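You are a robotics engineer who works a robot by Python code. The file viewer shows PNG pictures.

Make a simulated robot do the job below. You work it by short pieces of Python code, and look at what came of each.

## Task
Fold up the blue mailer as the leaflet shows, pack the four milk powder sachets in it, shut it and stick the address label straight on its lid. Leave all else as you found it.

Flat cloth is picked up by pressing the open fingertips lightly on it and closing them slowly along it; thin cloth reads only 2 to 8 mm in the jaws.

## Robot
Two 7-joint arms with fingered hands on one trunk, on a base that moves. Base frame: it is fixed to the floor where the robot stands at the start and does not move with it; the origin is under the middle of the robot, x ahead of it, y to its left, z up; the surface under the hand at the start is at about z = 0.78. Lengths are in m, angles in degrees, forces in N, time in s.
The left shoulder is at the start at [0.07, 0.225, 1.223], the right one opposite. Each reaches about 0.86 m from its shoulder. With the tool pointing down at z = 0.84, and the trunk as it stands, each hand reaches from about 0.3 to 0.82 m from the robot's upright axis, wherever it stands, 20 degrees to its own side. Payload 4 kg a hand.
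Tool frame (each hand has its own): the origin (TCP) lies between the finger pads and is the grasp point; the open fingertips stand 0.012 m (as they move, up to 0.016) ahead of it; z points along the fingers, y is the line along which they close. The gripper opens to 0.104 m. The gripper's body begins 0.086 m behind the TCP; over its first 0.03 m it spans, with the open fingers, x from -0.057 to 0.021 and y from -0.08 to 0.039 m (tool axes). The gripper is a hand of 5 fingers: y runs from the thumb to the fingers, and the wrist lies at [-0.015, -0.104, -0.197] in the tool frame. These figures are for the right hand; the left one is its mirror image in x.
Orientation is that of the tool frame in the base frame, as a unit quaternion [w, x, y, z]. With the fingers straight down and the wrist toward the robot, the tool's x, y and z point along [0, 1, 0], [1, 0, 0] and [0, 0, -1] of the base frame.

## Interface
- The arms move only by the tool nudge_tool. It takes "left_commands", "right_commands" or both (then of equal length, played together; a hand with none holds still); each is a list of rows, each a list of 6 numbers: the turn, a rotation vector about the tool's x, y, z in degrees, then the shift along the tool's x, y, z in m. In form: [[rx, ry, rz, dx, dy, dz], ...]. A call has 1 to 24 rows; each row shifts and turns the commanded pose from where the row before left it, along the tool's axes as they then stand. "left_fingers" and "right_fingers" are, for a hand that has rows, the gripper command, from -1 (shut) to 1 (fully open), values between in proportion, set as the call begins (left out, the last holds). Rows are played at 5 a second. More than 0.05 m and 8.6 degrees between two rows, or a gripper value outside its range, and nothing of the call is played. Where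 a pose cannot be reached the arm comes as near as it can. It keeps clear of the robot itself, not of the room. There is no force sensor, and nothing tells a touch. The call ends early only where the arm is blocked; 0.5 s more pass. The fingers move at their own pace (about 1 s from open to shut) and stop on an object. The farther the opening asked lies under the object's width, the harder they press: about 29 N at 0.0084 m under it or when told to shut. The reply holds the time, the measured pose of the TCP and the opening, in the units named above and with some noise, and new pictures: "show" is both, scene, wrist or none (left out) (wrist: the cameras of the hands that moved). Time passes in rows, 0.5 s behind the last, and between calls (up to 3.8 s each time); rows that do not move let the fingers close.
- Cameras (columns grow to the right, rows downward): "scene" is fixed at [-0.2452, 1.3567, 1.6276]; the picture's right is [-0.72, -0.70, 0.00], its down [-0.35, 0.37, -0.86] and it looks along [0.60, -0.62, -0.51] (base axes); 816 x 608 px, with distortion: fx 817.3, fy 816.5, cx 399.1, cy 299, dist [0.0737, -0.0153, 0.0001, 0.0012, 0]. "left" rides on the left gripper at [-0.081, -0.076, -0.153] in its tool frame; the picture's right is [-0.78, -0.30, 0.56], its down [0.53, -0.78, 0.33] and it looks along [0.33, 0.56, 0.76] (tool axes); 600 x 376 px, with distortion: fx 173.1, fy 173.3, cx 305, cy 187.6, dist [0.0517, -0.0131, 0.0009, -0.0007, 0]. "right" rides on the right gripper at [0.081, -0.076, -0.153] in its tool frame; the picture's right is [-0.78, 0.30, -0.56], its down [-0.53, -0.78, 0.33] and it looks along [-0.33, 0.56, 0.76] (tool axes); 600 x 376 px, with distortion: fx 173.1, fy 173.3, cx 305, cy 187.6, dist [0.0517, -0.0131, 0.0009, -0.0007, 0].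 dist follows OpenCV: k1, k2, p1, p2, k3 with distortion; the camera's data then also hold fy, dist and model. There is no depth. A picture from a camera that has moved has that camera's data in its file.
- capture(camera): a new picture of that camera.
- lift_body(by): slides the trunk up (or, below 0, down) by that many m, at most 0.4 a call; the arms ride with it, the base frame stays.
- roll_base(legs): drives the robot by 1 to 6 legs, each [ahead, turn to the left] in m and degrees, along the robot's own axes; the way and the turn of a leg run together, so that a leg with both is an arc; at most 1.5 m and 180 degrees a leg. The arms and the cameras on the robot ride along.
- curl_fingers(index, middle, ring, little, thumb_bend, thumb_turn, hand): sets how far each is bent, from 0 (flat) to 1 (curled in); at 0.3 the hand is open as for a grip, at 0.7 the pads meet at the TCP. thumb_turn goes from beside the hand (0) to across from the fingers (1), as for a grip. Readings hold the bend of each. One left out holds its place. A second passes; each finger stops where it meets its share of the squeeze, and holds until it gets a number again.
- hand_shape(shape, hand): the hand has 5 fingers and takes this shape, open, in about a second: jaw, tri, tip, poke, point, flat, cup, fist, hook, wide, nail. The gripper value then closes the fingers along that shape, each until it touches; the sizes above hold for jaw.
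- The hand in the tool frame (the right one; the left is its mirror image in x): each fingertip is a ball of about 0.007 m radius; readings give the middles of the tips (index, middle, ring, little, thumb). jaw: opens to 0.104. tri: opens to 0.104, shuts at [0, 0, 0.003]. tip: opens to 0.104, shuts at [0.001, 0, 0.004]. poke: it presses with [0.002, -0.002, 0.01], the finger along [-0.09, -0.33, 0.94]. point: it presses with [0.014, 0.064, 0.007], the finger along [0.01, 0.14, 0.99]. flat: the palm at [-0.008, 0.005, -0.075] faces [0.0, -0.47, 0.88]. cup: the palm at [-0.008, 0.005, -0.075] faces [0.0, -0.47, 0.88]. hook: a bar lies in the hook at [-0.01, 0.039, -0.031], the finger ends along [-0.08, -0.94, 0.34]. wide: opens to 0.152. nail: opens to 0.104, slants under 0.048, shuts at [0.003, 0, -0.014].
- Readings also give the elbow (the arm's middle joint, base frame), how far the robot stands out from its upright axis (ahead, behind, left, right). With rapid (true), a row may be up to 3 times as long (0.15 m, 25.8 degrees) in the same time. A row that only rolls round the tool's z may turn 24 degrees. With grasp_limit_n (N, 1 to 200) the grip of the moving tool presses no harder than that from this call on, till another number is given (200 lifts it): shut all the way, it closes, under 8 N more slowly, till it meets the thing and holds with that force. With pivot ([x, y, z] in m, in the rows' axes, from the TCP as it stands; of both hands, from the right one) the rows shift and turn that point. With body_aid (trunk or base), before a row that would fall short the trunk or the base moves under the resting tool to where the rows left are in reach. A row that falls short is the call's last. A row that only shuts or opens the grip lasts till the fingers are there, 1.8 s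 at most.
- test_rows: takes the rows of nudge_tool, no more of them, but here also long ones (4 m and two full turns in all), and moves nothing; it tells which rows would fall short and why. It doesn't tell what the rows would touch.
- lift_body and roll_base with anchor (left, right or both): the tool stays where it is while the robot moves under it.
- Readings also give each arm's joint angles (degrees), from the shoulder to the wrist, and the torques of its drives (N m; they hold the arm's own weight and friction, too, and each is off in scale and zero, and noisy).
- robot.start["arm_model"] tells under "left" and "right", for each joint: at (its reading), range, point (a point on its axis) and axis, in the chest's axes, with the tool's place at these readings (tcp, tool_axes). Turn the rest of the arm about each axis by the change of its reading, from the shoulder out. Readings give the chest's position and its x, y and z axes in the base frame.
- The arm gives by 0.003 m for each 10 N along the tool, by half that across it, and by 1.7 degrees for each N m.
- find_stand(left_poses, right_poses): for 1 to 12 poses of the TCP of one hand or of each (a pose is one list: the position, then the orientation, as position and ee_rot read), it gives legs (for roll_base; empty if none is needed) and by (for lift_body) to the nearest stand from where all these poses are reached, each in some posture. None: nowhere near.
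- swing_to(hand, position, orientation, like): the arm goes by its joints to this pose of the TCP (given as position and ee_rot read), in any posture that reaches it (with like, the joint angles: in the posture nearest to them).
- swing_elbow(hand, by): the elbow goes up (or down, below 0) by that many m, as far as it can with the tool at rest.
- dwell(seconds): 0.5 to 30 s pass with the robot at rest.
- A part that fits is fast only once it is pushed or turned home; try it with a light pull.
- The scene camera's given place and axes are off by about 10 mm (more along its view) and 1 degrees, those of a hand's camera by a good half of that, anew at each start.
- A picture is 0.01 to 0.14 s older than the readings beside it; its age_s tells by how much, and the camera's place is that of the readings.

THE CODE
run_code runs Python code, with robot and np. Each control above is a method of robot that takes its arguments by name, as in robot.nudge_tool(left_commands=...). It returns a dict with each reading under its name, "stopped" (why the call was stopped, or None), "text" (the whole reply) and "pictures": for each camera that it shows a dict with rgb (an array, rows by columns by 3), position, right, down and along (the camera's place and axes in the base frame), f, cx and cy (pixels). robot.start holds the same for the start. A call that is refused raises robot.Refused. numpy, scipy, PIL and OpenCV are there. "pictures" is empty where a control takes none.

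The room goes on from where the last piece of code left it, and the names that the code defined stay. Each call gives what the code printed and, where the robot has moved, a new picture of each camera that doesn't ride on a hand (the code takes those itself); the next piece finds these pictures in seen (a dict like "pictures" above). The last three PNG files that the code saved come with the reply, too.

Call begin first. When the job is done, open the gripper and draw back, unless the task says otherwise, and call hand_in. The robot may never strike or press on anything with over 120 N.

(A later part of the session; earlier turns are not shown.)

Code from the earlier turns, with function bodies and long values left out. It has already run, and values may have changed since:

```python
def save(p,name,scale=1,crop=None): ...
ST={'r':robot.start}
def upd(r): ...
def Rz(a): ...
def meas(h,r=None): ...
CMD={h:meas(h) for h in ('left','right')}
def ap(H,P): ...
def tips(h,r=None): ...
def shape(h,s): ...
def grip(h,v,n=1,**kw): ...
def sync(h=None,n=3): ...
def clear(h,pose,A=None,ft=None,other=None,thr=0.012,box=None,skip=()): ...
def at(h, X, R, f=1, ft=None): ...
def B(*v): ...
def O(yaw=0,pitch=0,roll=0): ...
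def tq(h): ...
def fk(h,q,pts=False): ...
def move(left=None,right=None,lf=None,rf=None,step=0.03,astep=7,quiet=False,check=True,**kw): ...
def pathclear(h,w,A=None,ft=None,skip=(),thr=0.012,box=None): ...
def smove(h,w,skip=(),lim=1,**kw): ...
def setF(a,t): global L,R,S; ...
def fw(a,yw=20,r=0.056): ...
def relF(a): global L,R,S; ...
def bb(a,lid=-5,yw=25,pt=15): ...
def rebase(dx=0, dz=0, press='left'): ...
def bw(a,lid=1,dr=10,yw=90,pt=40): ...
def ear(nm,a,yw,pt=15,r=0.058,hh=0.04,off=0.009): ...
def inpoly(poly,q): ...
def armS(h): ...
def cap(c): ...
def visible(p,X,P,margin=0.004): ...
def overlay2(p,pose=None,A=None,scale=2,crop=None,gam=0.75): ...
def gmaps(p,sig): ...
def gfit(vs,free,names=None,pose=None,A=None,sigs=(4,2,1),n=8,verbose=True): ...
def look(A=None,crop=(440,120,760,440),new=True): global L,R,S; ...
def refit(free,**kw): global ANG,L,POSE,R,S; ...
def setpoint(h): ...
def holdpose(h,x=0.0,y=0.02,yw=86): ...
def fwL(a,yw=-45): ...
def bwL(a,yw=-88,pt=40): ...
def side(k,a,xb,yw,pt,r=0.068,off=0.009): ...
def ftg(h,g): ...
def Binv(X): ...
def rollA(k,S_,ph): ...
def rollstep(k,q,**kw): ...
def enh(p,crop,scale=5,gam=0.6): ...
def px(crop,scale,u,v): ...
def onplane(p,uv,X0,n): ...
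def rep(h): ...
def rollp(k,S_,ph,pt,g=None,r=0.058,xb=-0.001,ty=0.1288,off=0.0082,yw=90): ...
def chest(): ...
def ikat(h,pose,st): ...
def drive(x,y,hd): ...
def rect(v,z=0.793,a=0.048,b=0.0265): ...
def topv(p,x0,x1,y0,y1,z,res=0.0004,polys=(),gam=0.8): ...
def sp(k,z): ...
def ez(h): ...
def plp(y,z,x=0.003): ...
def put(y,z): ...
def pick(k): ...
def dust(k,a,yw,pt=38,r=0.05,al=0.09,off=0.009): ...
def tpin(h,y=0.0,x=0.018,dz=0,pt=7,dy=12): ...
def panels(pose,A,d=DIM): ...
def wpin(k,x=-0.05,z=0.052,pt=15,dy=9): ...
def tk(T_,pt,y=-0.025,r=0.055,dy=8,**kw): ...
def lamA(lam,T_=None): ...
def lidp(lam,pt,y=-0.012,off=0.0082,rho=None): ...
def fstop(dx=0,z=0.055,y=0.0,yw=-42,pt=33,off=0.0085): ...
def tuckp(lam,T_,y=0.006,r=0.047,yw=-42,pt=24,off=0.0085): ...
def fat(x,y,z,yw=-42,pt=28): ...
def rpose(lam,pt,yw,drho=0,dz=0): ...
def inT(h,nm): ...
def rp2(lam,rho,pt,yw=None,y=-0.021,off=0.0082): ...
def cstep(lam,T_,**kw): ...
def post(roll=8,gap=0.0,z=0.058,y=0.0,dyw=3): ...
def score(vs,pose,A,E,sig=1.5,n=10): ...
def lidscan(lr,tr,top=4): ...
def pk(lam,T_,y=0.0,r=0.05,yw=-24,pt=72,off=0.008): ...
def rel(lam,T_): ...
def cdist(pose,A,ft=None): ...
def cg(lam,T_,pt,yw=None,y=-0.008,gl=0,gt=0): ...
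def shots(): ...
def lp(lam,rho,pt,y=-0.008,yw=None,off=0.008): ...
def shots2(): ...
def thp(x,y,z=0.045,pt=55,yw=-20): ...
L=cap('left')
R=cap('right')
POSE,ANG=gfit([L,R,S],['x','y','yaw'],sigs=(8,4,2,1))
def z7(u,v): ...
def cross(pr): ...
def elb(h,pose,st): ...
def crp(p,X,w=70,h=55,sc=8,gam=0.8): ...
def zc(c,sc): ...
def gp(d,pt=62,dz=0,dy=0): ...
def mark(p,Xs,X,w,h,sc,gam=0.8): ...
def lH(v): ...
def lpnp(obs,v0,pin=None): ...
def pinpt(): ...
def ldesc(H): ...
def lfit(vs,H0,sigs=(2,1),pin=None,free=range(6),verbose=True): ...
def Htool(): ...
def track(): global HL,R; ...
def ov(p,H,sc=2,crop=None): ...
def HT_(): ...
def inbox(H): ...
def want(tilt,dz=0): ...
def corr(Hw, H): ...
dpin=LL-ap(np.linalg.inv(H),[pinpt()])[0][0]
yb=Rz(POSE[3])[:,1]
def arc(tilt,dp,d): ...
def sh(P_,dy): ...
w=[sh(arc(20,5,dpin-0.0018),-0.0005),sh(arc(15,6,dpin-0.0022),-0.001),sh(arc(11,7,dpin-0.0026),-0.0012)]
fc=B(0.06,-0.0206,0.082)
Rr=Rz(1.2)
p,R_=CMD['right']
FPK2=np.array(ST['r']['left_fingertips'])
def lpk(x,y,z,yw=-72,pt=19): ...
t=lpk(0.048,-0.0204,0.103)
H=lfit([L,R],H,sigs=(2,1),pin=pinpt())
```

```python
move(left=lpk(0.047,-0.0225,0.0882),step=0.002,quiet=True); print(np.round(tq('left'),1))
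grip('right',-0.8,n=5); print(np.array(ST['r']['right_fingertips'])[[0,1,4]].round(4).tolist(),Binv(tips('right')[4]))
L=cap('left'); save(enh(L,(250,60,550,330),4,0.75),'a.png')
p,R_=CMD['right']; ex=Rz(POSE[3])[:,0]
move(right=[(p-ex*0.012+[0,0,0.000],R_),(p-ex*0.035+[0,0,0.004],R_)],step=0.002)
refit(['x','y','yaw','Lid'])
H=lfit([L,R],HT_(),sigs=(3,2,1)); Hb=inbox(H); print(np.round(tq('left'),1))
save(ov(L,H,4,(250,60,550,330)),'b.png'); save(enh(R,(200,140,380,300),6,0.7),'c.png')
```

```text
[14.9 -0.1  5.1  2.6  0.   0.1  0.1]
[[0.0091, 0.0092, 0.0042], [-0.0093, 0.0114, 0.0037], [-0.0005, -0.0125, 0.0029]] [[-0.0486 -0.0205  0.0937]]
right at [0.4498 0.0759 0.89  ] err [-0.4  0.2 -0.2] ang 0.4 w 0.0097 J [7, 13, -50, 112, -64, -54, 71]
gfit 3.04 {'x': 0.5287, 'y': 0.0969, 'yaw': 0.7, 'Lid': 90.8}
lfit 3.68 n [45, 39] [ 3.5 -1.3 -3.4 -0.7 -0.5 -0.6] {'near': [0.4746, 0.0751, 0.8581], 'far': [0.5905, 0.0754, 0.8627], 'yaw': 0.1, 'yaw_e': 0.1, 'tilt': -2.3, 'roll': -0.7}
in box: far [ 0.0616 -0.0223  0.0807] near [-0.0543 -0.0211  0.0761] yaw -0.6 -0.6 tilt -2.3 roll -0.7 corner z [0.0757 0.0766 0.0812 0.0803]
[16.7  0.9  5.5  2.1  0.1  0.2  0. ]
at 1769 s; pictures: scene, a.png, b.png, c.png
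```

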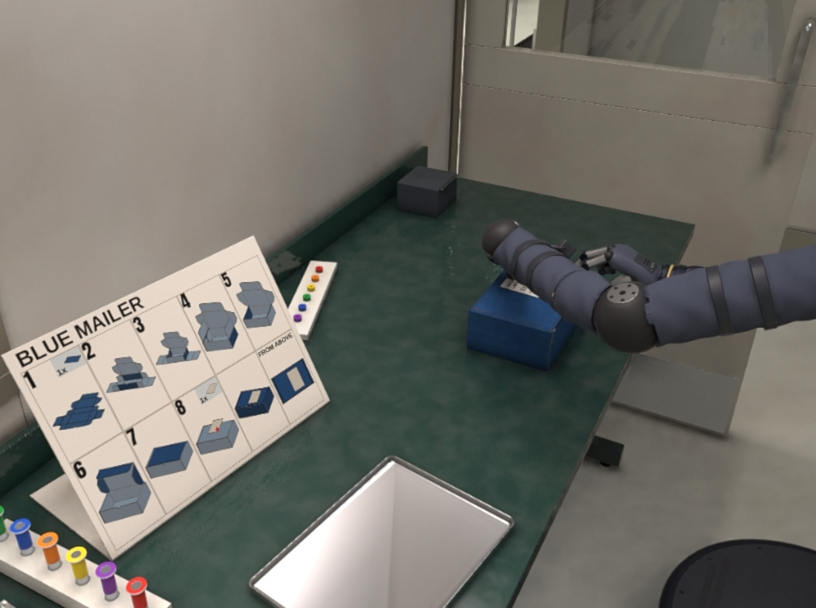

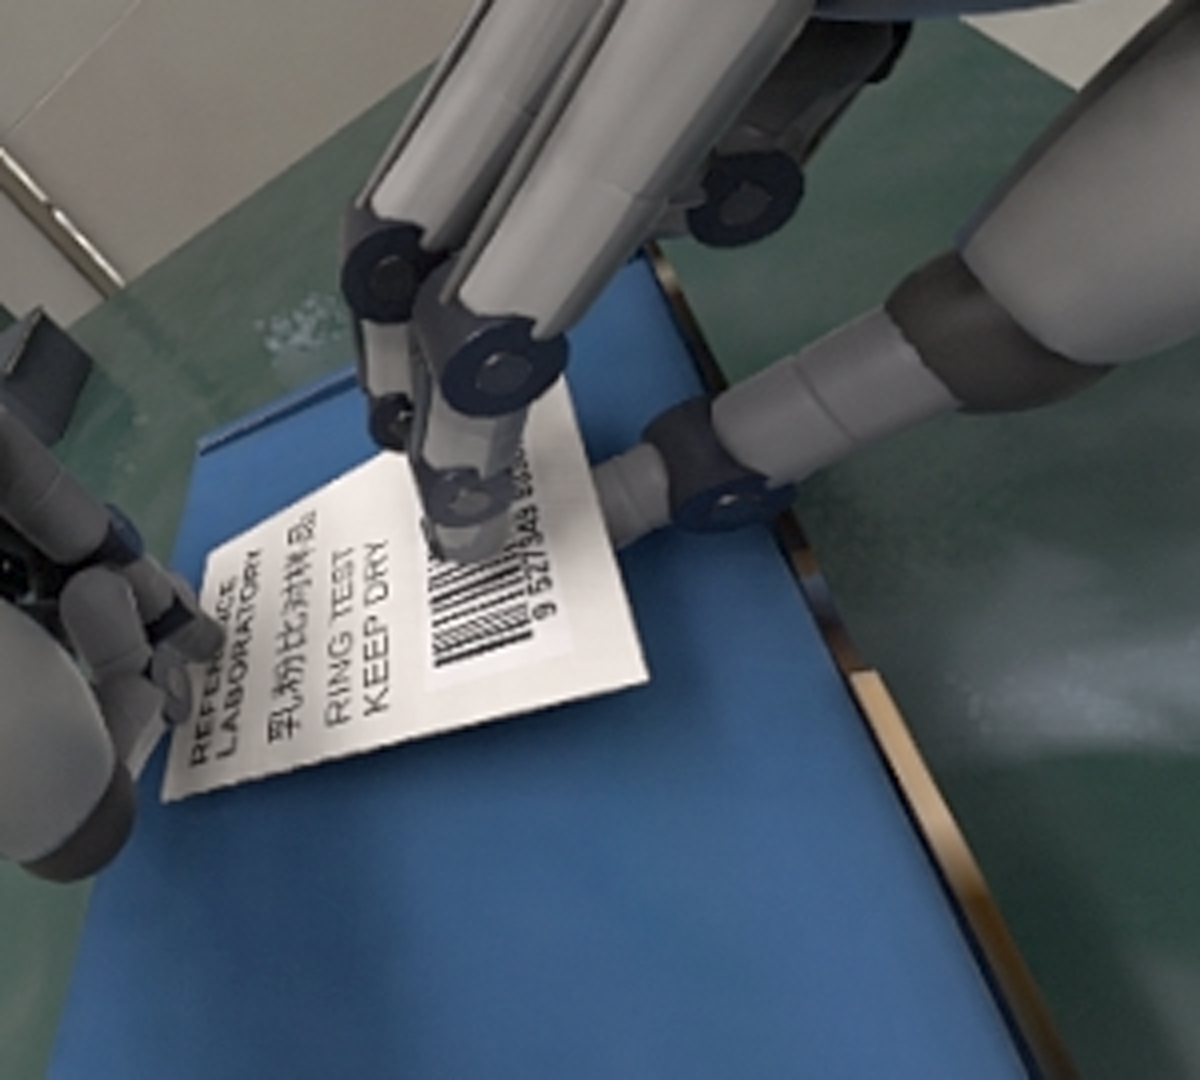

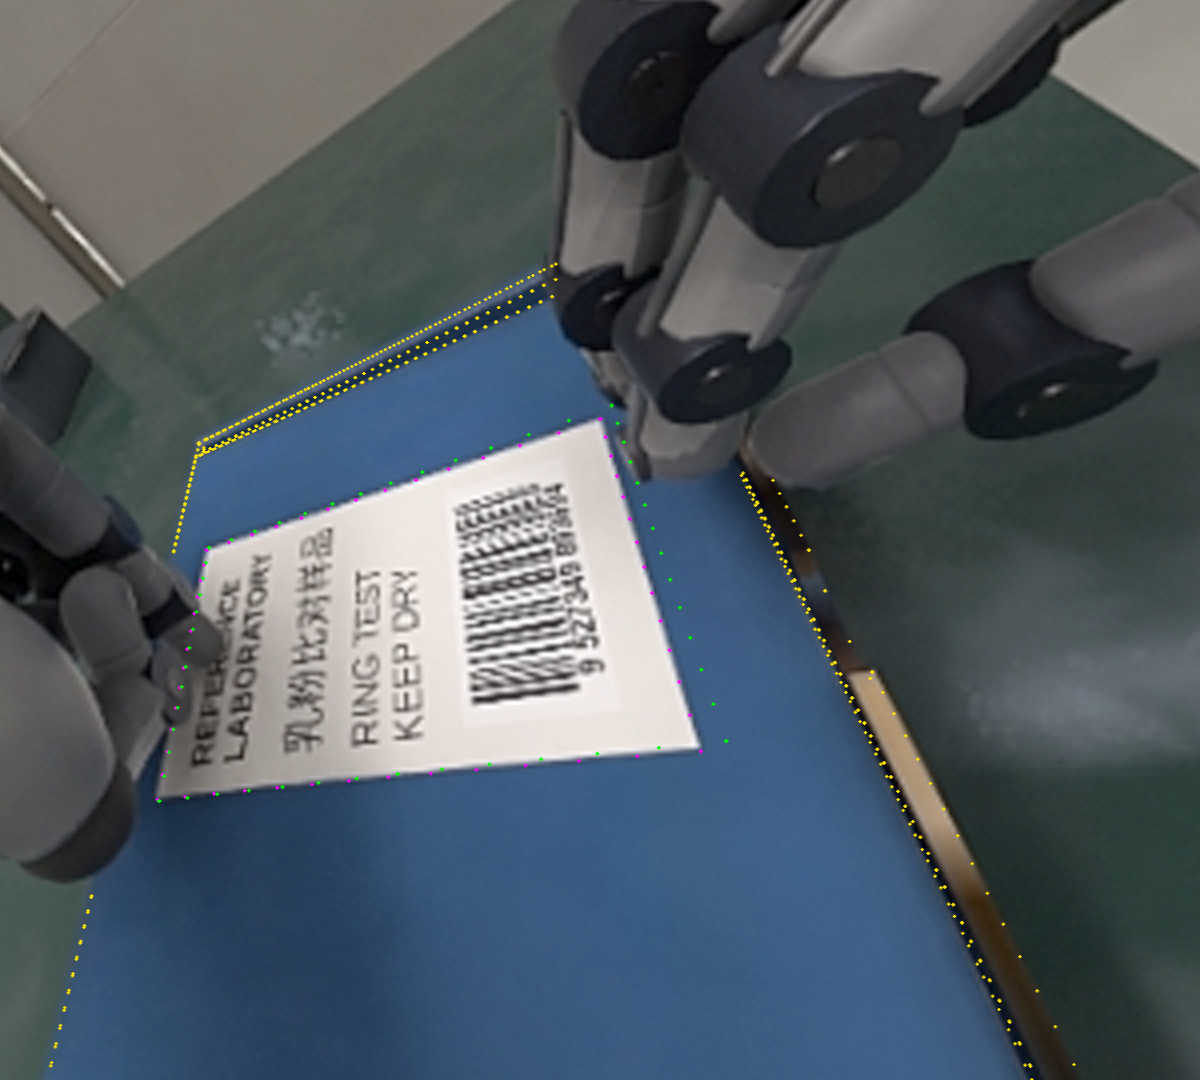

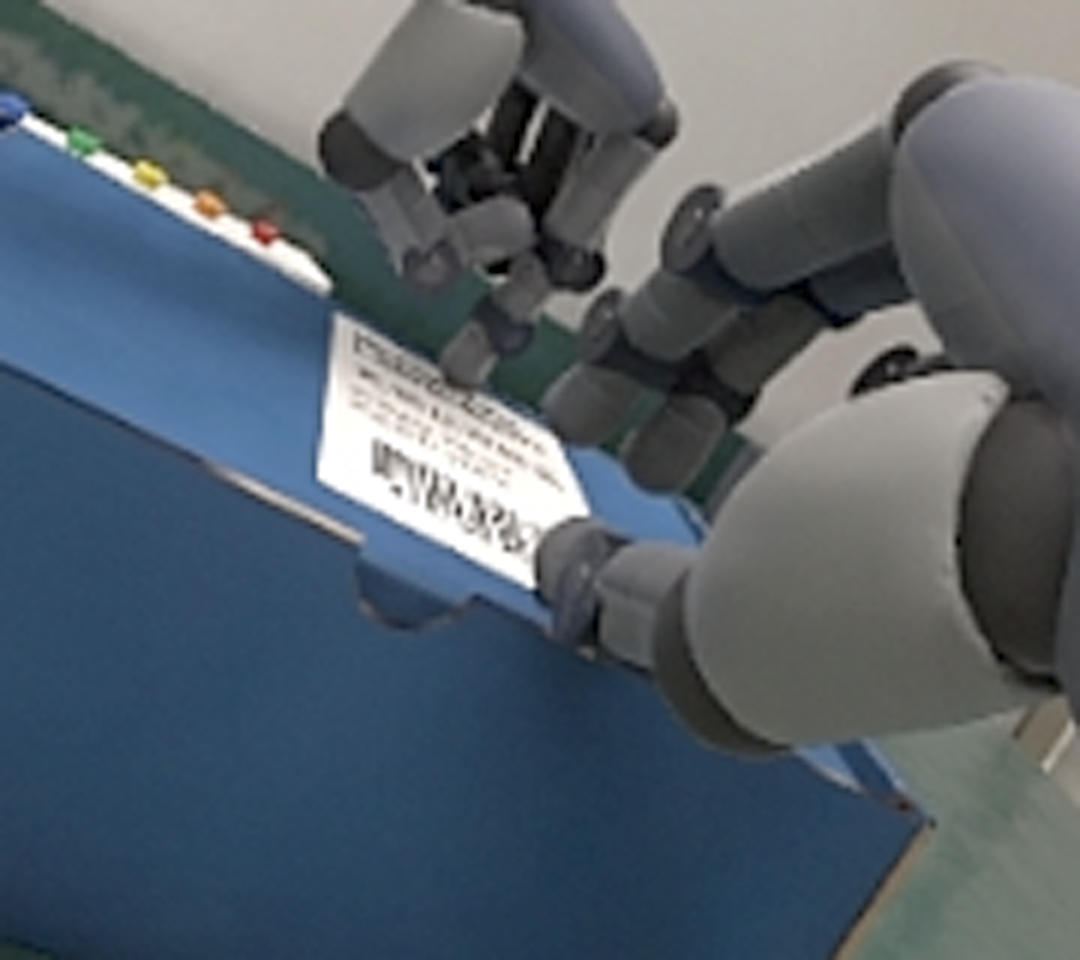

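```python
p,R_=CMD['right']
smove('right',[(p-ex*0.02+[0,-0.02,0.005],R_),(p-ex*0.02+[0,-0.17,0.03],R_),(np.array([0.46,-0.14,1.0]),O(10,50))],lim=0)
def Fz(h='left',n=3):
    # upward force on the tool, from shoulder/elbow torques
    q=ST['r'][h+'_joint angles']; p,_,Ps,Ax=fk(h,q,True); J=np.array([np.cross(Ax[i],p-Ps[i])[2] for i in range(7)]); return J,np.array(tq(h))
def press(x,y,zs,hold=1.5,target=7):
    move(left=lpk(x,y-0.002,zs+0.012),step=0.012,quiet=True); move(left=lpk(x,y-0.002,zs+0.005),step=0.004,quiet=True)
    J,t0=Fz(); out=[]
    for dz in (0.001,-0.001,-0.0025,-0.004,-0.0055,-0.007):
        move(left=lpk(x,y-0.002,zs+dz),step=0.002,quiet=True); _,t=Fz(); w=np.array([1,1,2,2,8,8,8.]); f=-((t-t0)*w*J).sum()/(w*J*J).sum()
        out.append((round(dz*1000,1),round(float(Binv(tips('left')[0])[0][2]),4),round(float(f),1)))
        if f>target: break
    upd(robot.dwell(seconds=hold)); print((x,y),out,np.array(ST['r']['left_fingertips'])[0].round(4))
    move(left=lpk(x,y-0.002,zs+0.012),step=0.004,quiet=True)
move(left=lpk(0.047,-0.0225,0.0865),step=0.002,quiet=True); print(np.round(tq('left'),1)); upd(robot.dwell(seconds=1.5))
move(left=lpk(0.047,-0.0225,0.10),step=0.004,quiet=True)
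press(0.004,-0.0217,0.0865)
refit(['x','y','yaw','Lid'])
H=lfit([L,R],H,sigs=(2,1)); Hb=inbox(H)
save(ov(L,H,4,(250,60,550,330)),'b.png'); save(ov(R,H,2),'c.png')
```

```text
near {'F': ('thT', 10, 0.0)}
right at [ 0.4603 -0.1407  1.0001] err [ 0.3 -0.7  0.1] ang 0.3 w 0.0097 J [9, 63, -27, 132, -19, -38, 77]
[15.5  0.6  5.4  2.1 -0.   0.  -0. ]
(0.004, -0.0217) [(1.0, 0.0883, 0.5), (-1.0, 0.0864, 2.0), (-2.5, 0.0865, 3.4), (-4.0, 0.0865, 5.9), (-5.5, 0.0866, 7.1)] [-0.002  -0.0004  0.003 ]
gfit 3.24 {'x': 0.5277, 'y': 0.0984, 'yaw': 0.4, 'Lid': 90.5}
lfit 3.68 n [37, 52] [-2.9  1.5  2.3  1.4  1.   0.6] {'near': [0.4716, 0.076, 0.8613], 'far': [0.5875, 0.0775, 0.8638], 'yaw': 0.7, 'yaw_e': 0.7, 'tilt': -1.2, 'roll': 0.7}
in box: far [ 0.0597 -0.0213  0.0818] near [-0.0563 -0.022   0.0793] yaw 0.4 0.4 tilt -1.2 roll 0.7 corner z [0.0798 0.0788 0.0813 0.0823]
at 1782 s; pictures: scene, b.png, c.png
```

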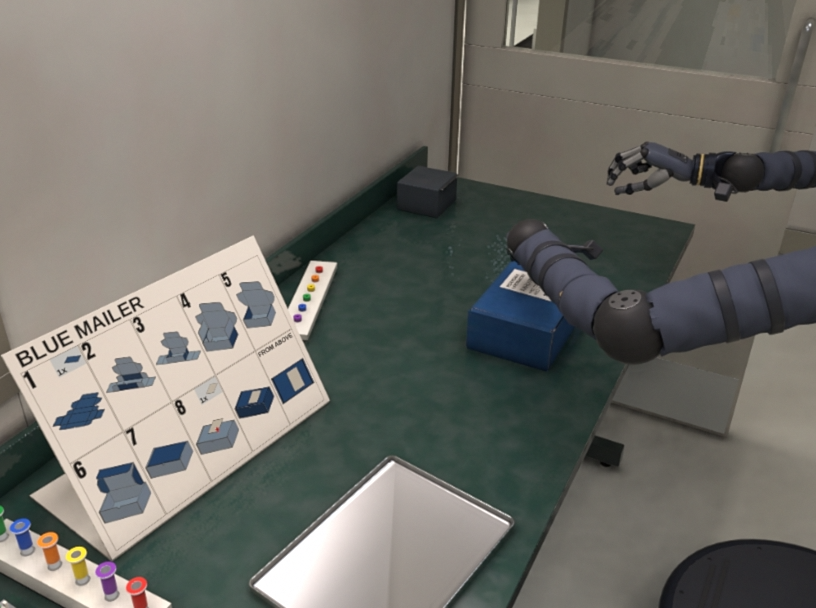

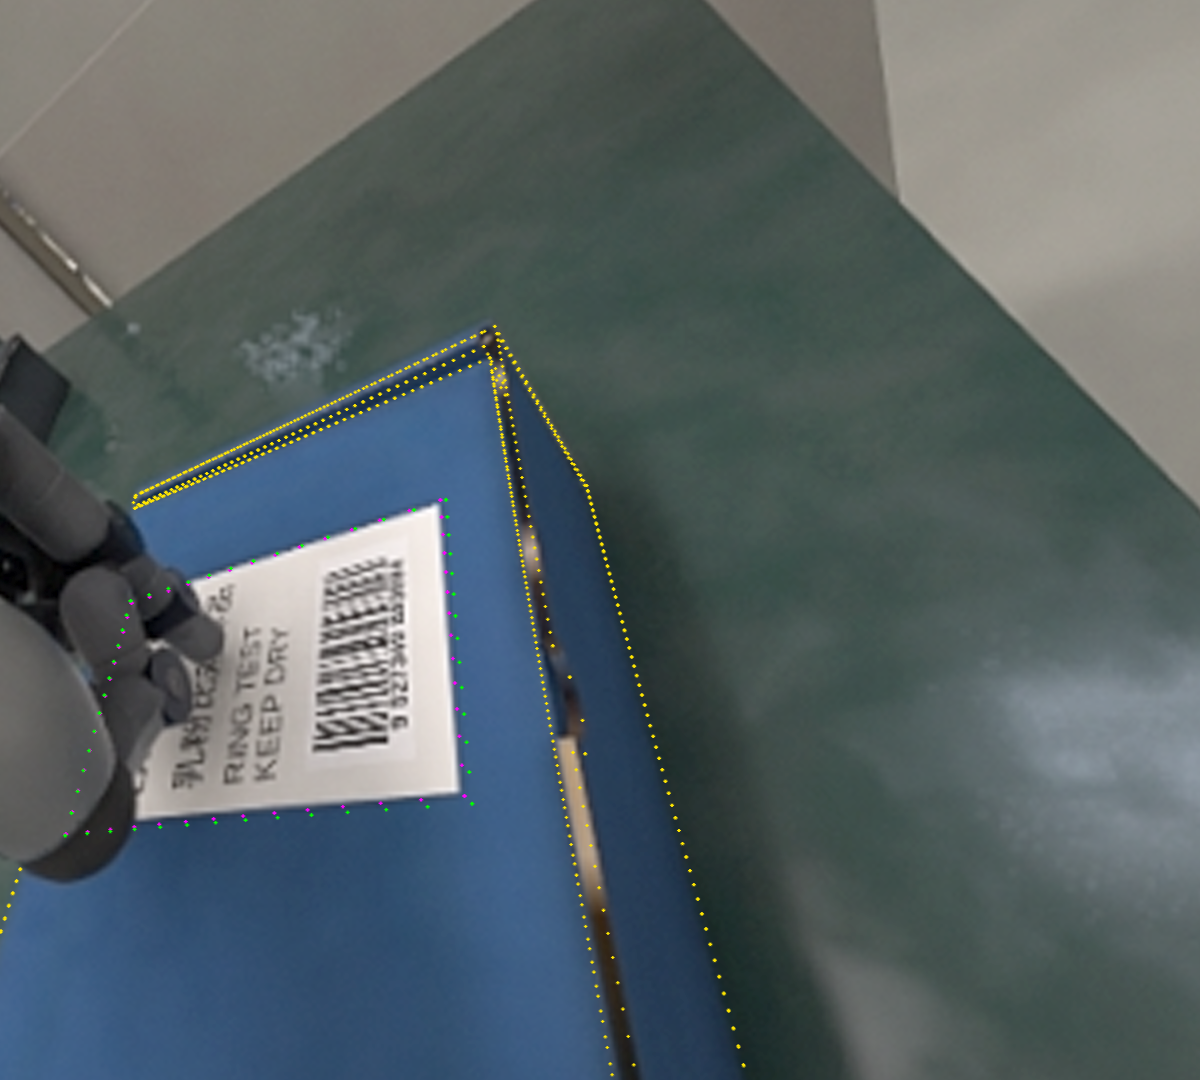

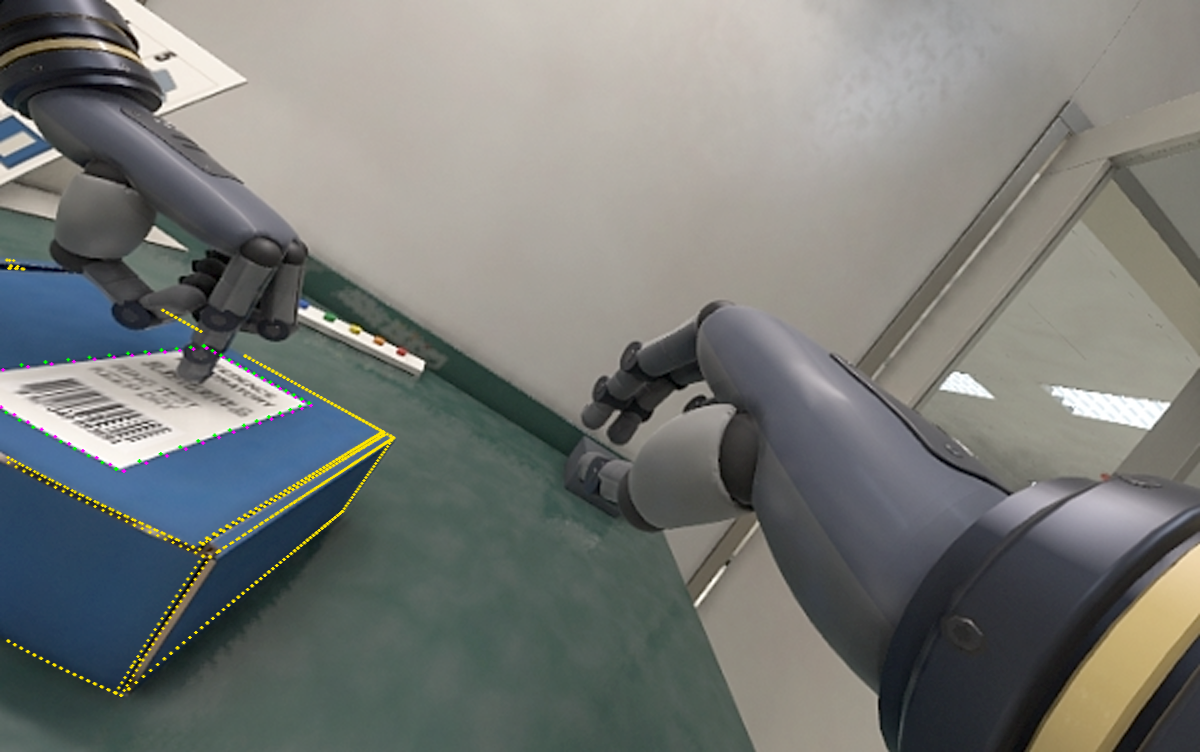

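```python
zs=lambda x:0.0865+(x-0.004)*0.04-0.001
for x,y in [(-0.043,-0.0217),(-0.043,0.005),(0.003,0.005),(0.048,0.005),(0.048,-0.0217),(0.048,-0.048),(0.003,-0.048),(-0.043,-0.048),(-0.02,-0.0217),(0.025,-0.0217)]:
    press(x,y,zs(x),hold=1.2,target=8)
move(left=lpk(0.05,0.02,0.125),quiet=True)
refit(['x','y','yaw','Lid'])
H=lfit([L,R],H,sigs=(2,1)); Hb=inbox(H)
save(ov(L,H,4,(250,60,550,330)),'b.png'); save(ov(R,H,2),'c.png')
```

```text
(-0.043, -0.0217) [(1.0, 0.0857, 2.1), (-1.0, 0.0852, 4.2), (-2.5, 0.0849, 6.4), (-4.0, 0.085, 8.7)] [-0.0019  0.0002  0.0035]
(-0.043, 0.005) [(1.0, 0.085, 1.2), (-1.0, 0.0846, 3.2), (-2.5, 0.0852, 5.5), (-4.0, 0.0852, 6.0), (-5.5, 0.085, 9.0)] [-0.0029  0.0006  0.0028]
(0.003, 0.005) [(1.0, 0.0857, 0.0), (-1.0, 0.0855, 3.3), (-2.5, 0.0855, 4.9), (-4.0, 0.0867, 6.3), (-5.5, 0.0854, 7.6), (-7.0, 0.0856, 9.9)] [-0.0019  0.0007  0.003 ]
(0.048, 0.005) [(1.0, 0.0885, 1.1), (-1.0, 0.0881, 4.2), (-2.5, 0.088, 4.9), (-4.0, 0.088, 6.6), (-5.5, 0.0882, 8.3)] [-0.0024 -0.0004  0.0032]
(0.048, -0.0217) [(1.0, 0.0882, 0.5), (-1.0, 0.0857, 2.8), (-2.5, 0.0874, 4.8), (-4.0, 0.088, 6.5), (-5.5, 0.0877, 9.1)] [-0.0015  0.0003  0.0029]
(0.048, -0.048) [(1.0, 0.0881, 0.5), (-1.0, 0.0888, 2.7), (-2.5, 0.0884, 4.3), (-4.0, 0.0882, 6.7), (-5.5, 0.0864, 8.2)] [-0.0013  0.002   0.0025]
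(0.003, -0.048) [(1.0, 0.0859, 1.1), (-1.0, 0.0865, 4.6), (-2.5, 0.0865, 4.1), (-4.0, 0.0857, 6.7), (-5.5, 0.0848, 7.8), (-7.0, 0.0849, 9.5)] [-0.002   0.0009  0.0027]
(-0.043, -0.048) [(1.0, 0.0868, 1.4), (-1.0, 0.0856, 4.8), (-2.5, 0.0855, 6.1), (-4.0, 0.0854, 7.6), (-5.5, 0.0854, 9.9)] [-0.0017  0.0011  0.0024]
(-0.02, -0.0217) [(1.0, 0.0874, 1.7), (-1.0, 0.0864, 4.0), (-2.5, 0.0866, 5.9), (-4.0, 0.0866, 7.1), (-5.5, 0.0867, 9.3)] [-0.0016 -0.0001  0.0033]
(0.025, -0.0217) [(1.0, 0.0864, 0.1), (-1.0, 0.0863, 3.8), (-2.5, 0.0863, 5.5), (-4.0, 0.0868, 7.3), (-5.5, 0.0867, 8.0)] [-0.0018  0.0003  0.0029]
gfit 3.36 {'x': 0.5277, 'y': 0.0984, 'yaw': 0.2, 'Lid': 91.5}
lfit 3.73 n [64, 56] [ 1.2  0.4 -0.8 -0.4 -0.2 -0.7] {'near': [0.4728, 0.0772, 0.8603], 'far': [0.5887, 0.0772, 0.8632], 'yaw': 0.0, 'yaw_e': 0.0, 'tilt': -1.4, 'roll': 0.3}
in box: far [ 0.061  -0.0214  0.0812] near [-0.055  -0.021   0.0783] yaw -0.2 -0.2 tilt -1.4 roll 0.3 corner z [0.0785 0.0781 0.081  0.0814]
at 1856 s; pictures: scene, b.png, c.png
```

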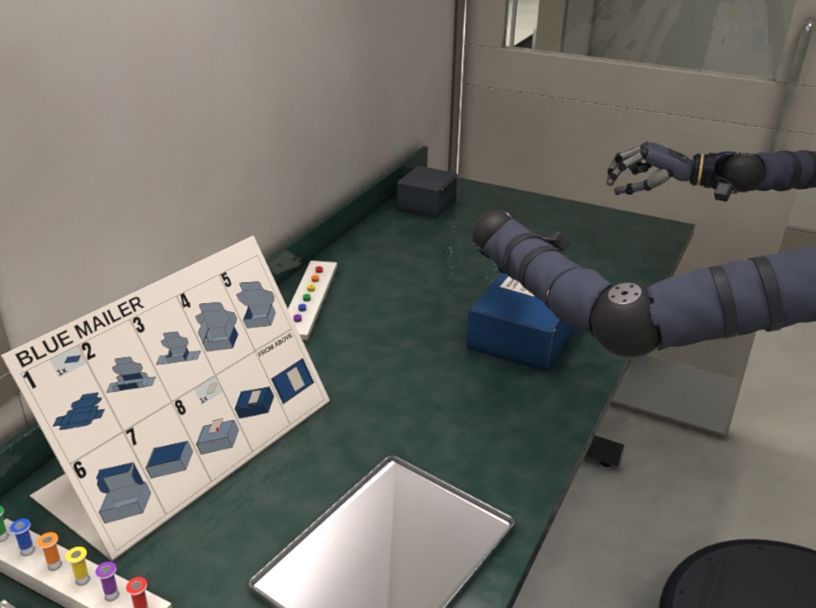

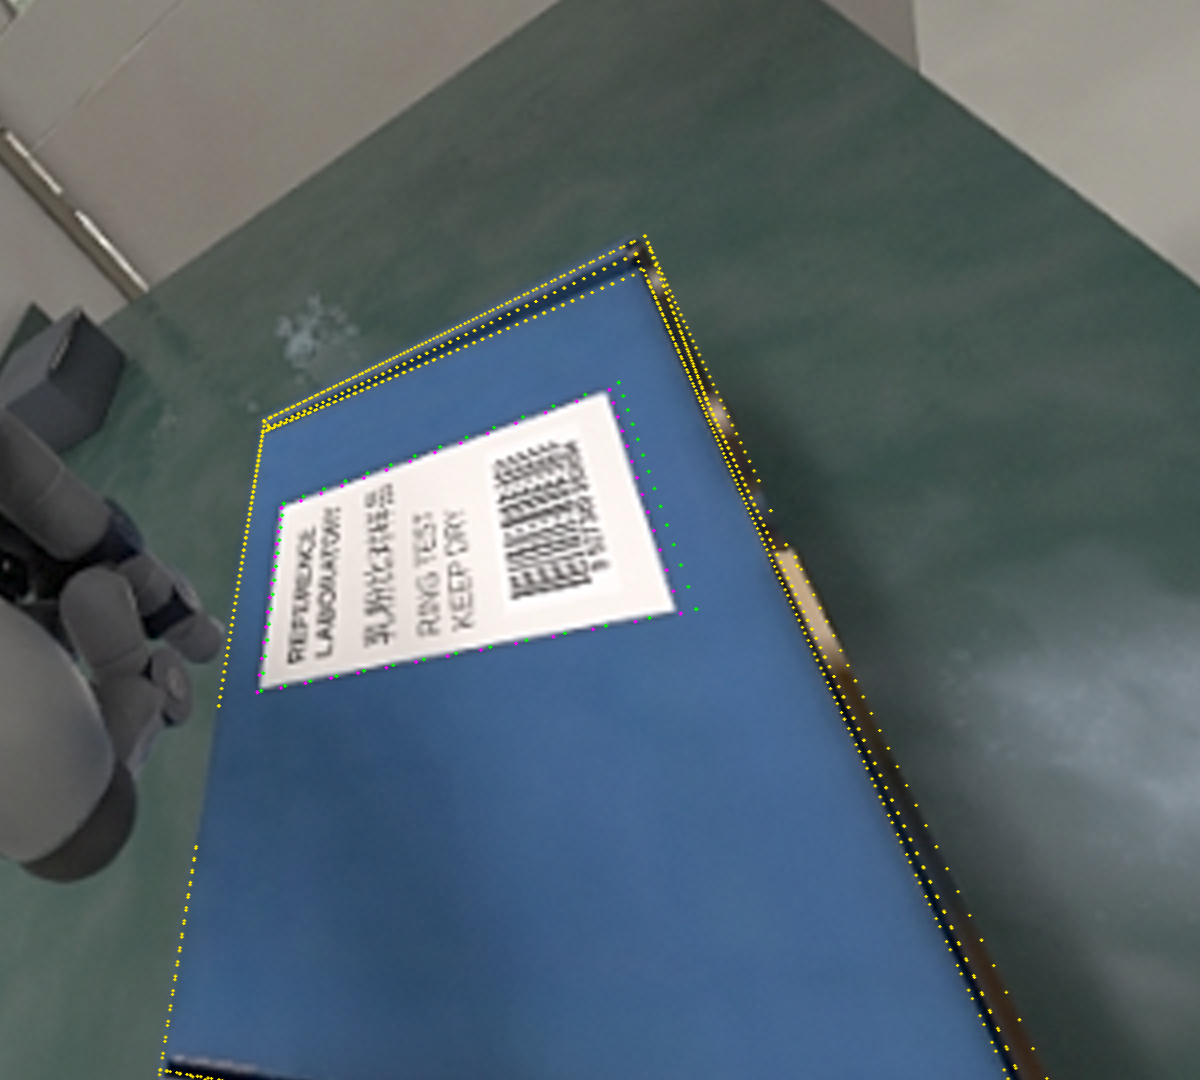

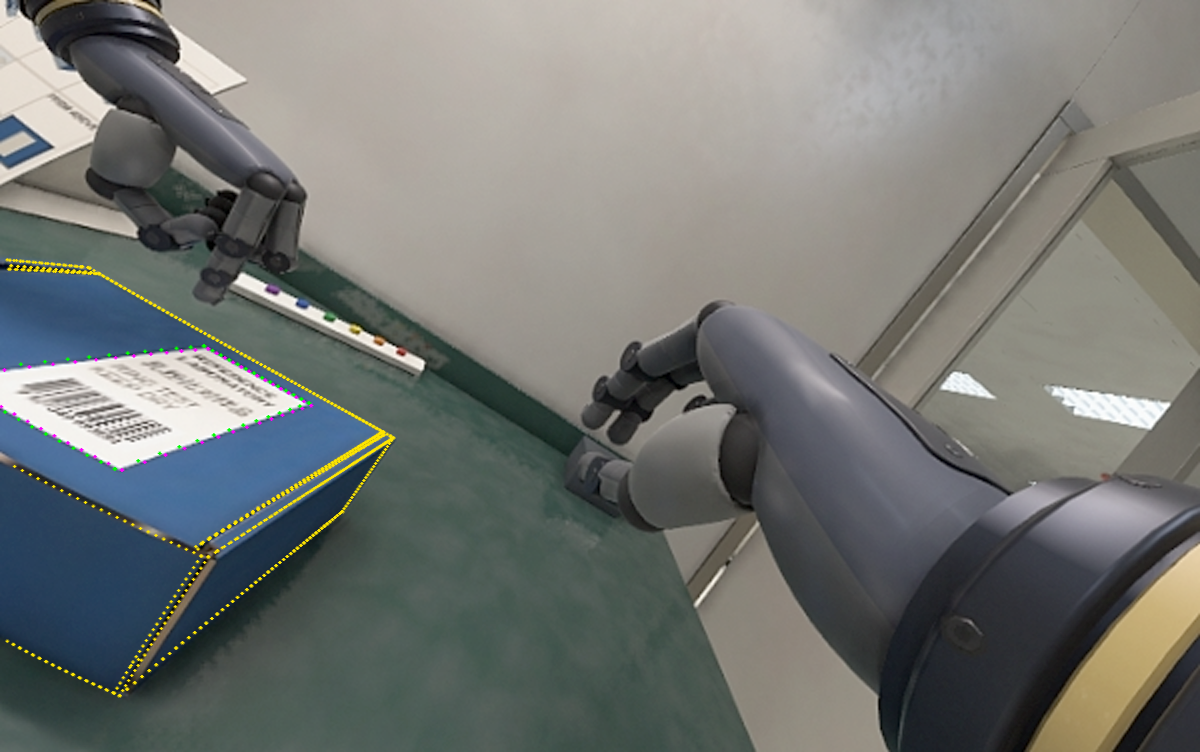

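```python
Hb0=Hb.copy(); P0_=POSE.copy()
move(left=[lpk(0.008,-0.0235,0.098),lpk(0.008,-0.0235,0.0855)],step=0.004,quiet=True)
J,t0=Fz(); print(Binv(tips('left')[0]).round(4))
move(left=lpk(0.001,-0.0235,0.0852),step=0.0015,quiet=True); print(Binv(tips('left')[0]).round(4))
move(left=[lpk(0.001,-0.0235,0.10),lpk(0.05,0.02,0.125)],step=0.008,quiet=True)
refit(['x','y','yaw','Lid'])
H=lfit([L,R],H,sigs=(3,2,1)); Hb=inbox(H); print('box moved',(POSE-P0_).round(4),'label in box moved',(Hb[:3,3]-Hb0[:3,3]).round(4))
save(enh(L,(250,60,550,330),4,0.75),'b.png')
```

```text
[[ 0.0071 -0.0178  0.0873]]
[[ 0.0026 -0.0216  0.0862]]
gfit 3.36 {'x': 0.5277, 'y': 0.0974, 'yaw': 0.2, 'Lid': 91.5}
lfit 3.65 n [64, 57] [-0.2 -0.6  0.4  0.1  0.1  0.1] {'near': [0.4726, 0.0765, 0.8608], 'far': [0.5885, 0.0767, 0.8635], 'yaw': 0.1, 'yaw_e': 0.1, 'tilt': -1.3, 'roll': 0.4}
in box: far [ 0.0608 -0.0209  0.0815] near [-0.0552 -0.0207  0.0788] yaw -0.1 -0.1 tilt -1.3 roll 0.4 corner z [0.079  0.0785 0.0812 0.0818]
box moved [ 0.    -0.001  0.     0.   ] label in box moved [-0.0002  0.0003  0.0005]
at 1865 s; pictures: scene, b.png
```

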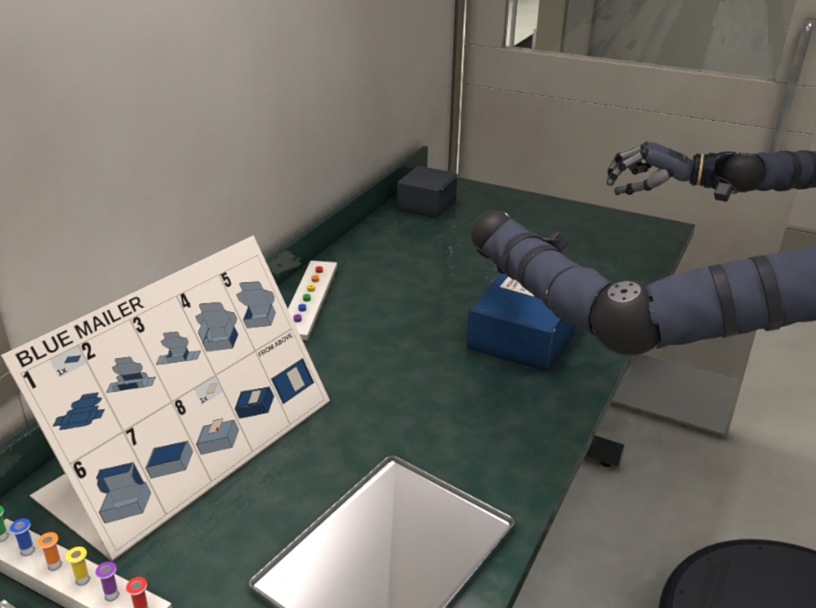

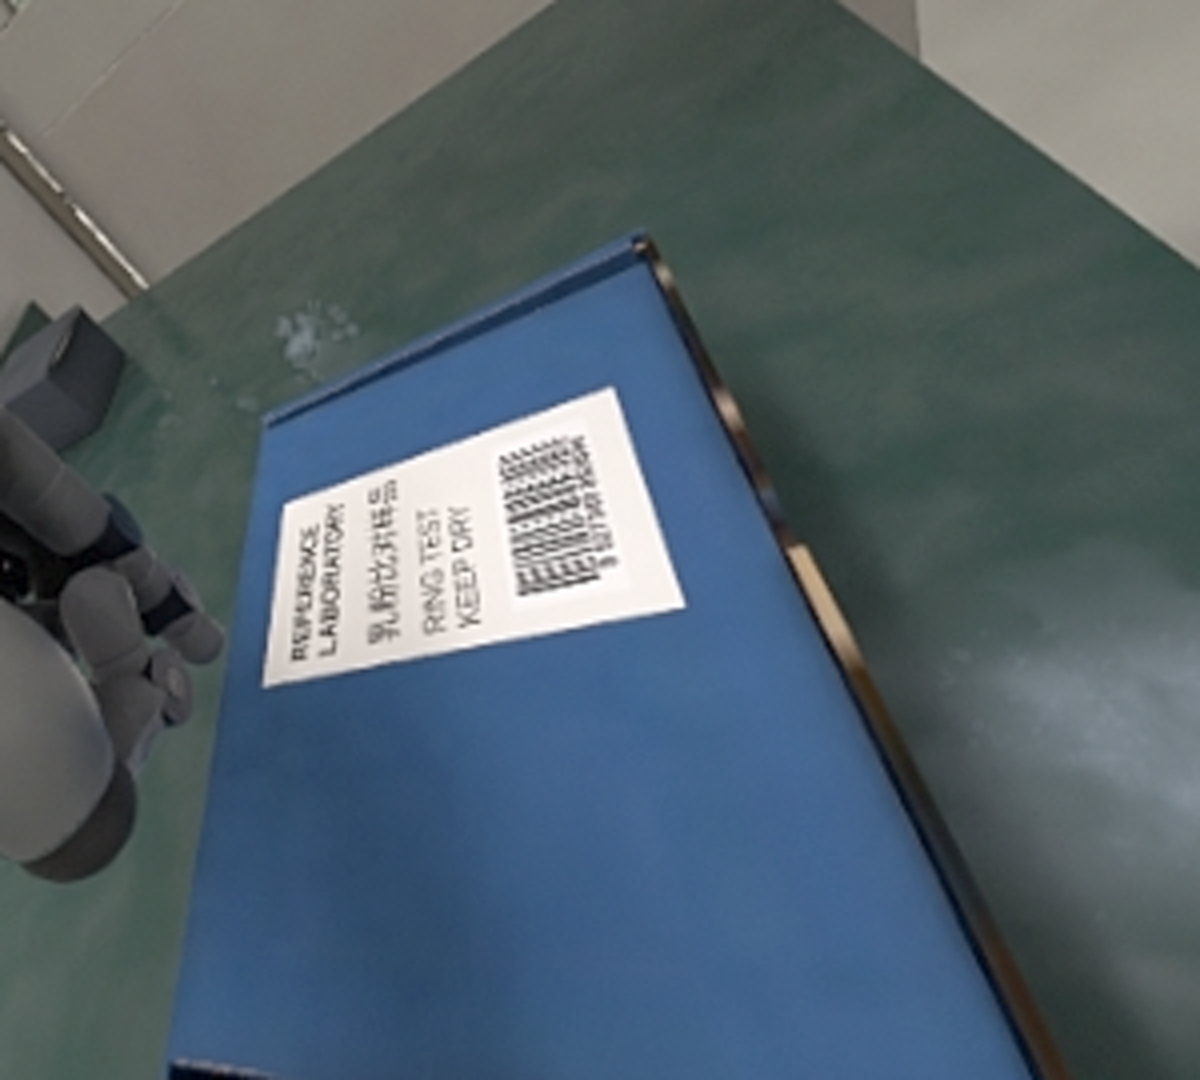

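```python
Hb0=Hb.copy(); P0_=POSE.copy()
press(0.004,-0.0212,0.083,hold=2.5,target=12)
move(left=[lpk(0.008,-0.0235,0.090),lpk(0.008,-0.0235,0.0832)],step=0.003,quiet=True)
print(Binv(tips('left')[0]).round(4))
move(left=lpk(-0.002,-0.0235,0.0828),step=0.0015,quiet=True); print(Binv(tips('left')[0]).round(4))
move(left=[lpk(-0.002,-0.0235,0.10),lpk(0.05,0.02,0.125)],step=0.008,quiet=True)
refit(['x','y','yaw','Lid'])
H=lfit([L,R],H,sigs=(3,2,1)); Hb=inbox(H); print('box moved',(POSE-P0_).round(4),'label in box moved',(Hb[:3,3]-Hb0[:3,3]).round(4))
save(ov(L,H,4,(250,60,550,330)),'b.png')
```

```text
(0.004, -0.0212) [(1.0, 0.0867, 4.7), (-1.0, 0.0866, 6.9), (-2.5, 0.0862, 9.6), (-4.0, 0.0873, 12.6)] [-0.0035 -0.0071 -0.0004]
[[ 0.0076 -0.0174  0.0862]]
[[-0.0004 -0.0207  0.0847]]
gfit 3.40 {'x': 0.5274, 'y': 0.0986, 'yaw': 0.3, 'Lid': 92.2}
lfit 3.74 n [64, 57] [ 0.9  1.1 -0.7  0.   0.3  0.1] {'near': [0.4735, 0.0776, 0.8604], 'far': [0.5895, 0.078, 0.8626], 'yaw': 0.2, 'yaw_e': 0.2, 'tilt': -1.1, 'roll': 0.4}
in box: far [ 0.0619 -0.021   0.0806] near [-0.0541 -0.0208  0.0784] yaw -0.1 -0.1 tilt -1.1 roll 0.4 corner z [0.0787 0.0781 0.0803 0.0809]
box moved [-0.0002  0.0013  0.      0.075 ] label in box moved [ 0.0011 -0.0002 -0.0004]
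at 1880 s; pictures: scene, b.png
```

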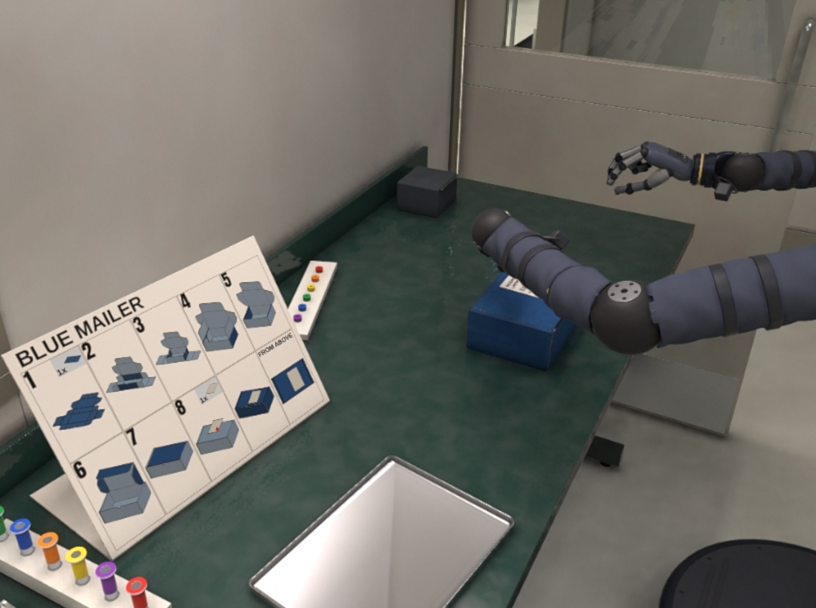

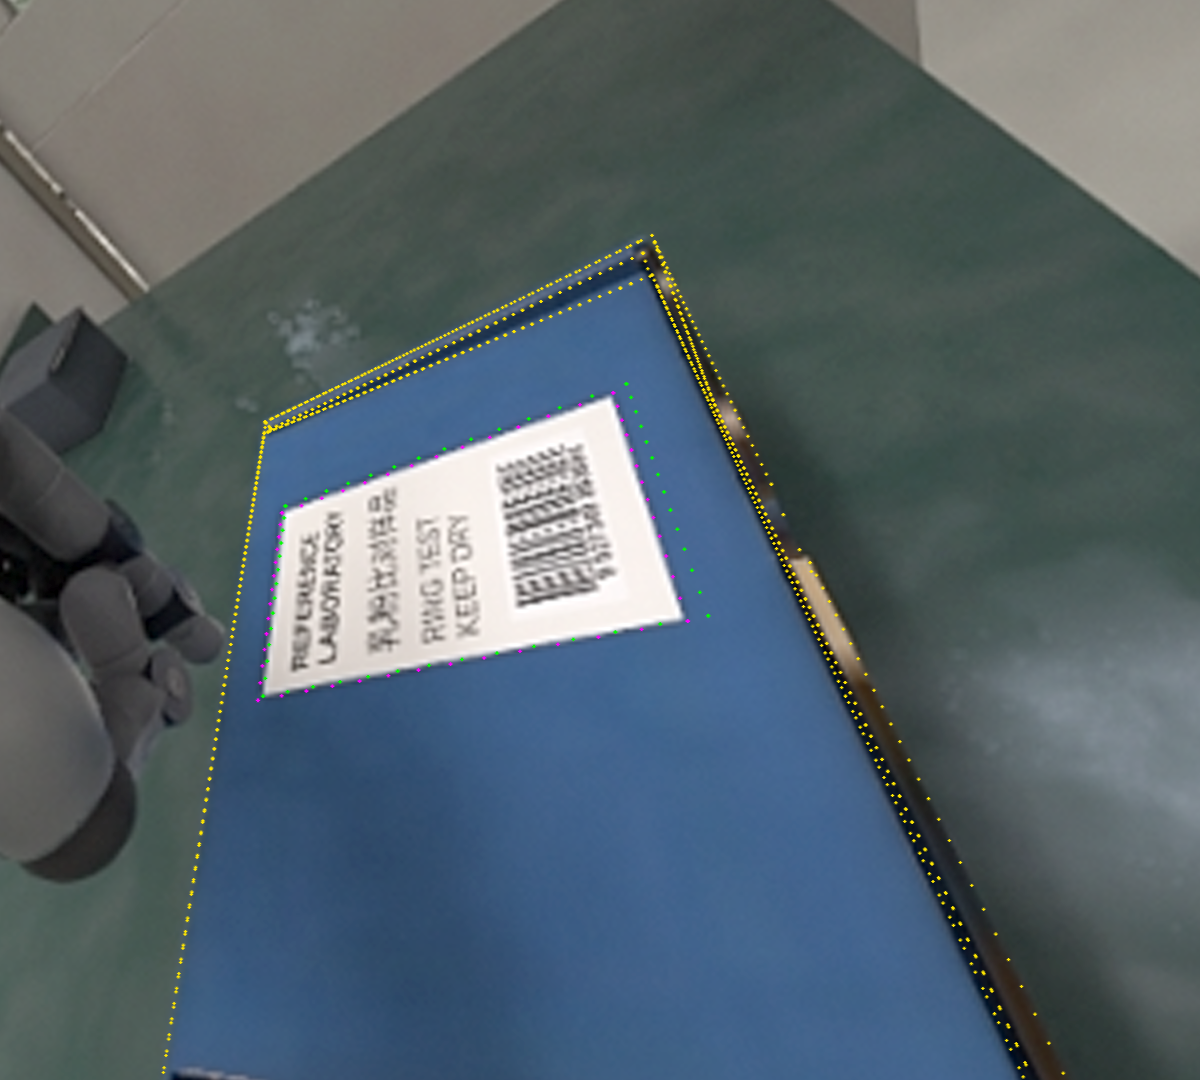

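```python
smove('left',[lpk(0.04,0.05,0.19,-55,25),(np.array([0.46,0.28,1.04]),O(-25,40))])
Lt=cap('left')
shape('left','jaw'); grip('left',1,n=4); shape('right','jaw'); grip('right',1,n=4,grasp_limit_n=200)
r=upd(robot.roll_base(legs=[[-0.16,0]])); sync(); print(chest())
upd(robot.dwell(seconds=20))
refit(['x','y','yaw','Lid'])
Ss=[cap('scene') for i in range(6)]; Sm2=dict(Ss[0]); Sm2['rgb']=np.mean([s['rgb'] for s in Ss],axis=0).astype(np.uint8)
H=lfit([L,R,Sm2],H,sigs=(2,1)); Hb=inbox(H)
save(enh(Sm2,(440,230,620,390),6,0.75),'a.png')
st=robot.start.get('pictures',{}); print(list(st))
if 'scene' in st: save(np.hstack([st['scene']['rgb'],Sm2['rgb']]),'b.png')
save(enh(Lt,(250,100,600,376),3,0.75),'c.png')
```

```text
left at [0.4589 0.2843 1.0368] err [-1.1  4.3 -3.2] ang 0.3 w 0.0001 J [46, 73, -55, 134, 12, -36, 67]
[-0.2314  0.1112  1.1812 -1.0675]
gfit 3.36 {'x': 0.5297, 'y': 0.0981, 'yaw': 0.6, 'Lid': 90.2}
lfit 3.69 n [64, 64, 64] [-1.   0.8  1.6 -0.3 -0.8  0.2] {'near': [0.4724, 0.0781, 0.8612], 'far': [0.5884, 0.0789, 0.8651], 'yaw': 0.4, 'yaw_e': 0.4, 'tilt': -1.9, 'roll': 0.0}
in box: far [ 0.0585 -0.0198  0.0831] near [-0.0575 -0.0195  0.0792] yaw -0.2 -0.2 tilt -1.9 roll 0.0 corner z [0.0792 0.0792 0.0831 0.0831]
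['scene', 'right', 'left']
at 1914 s; pictures: scene, a.png, b.png, c.png
```

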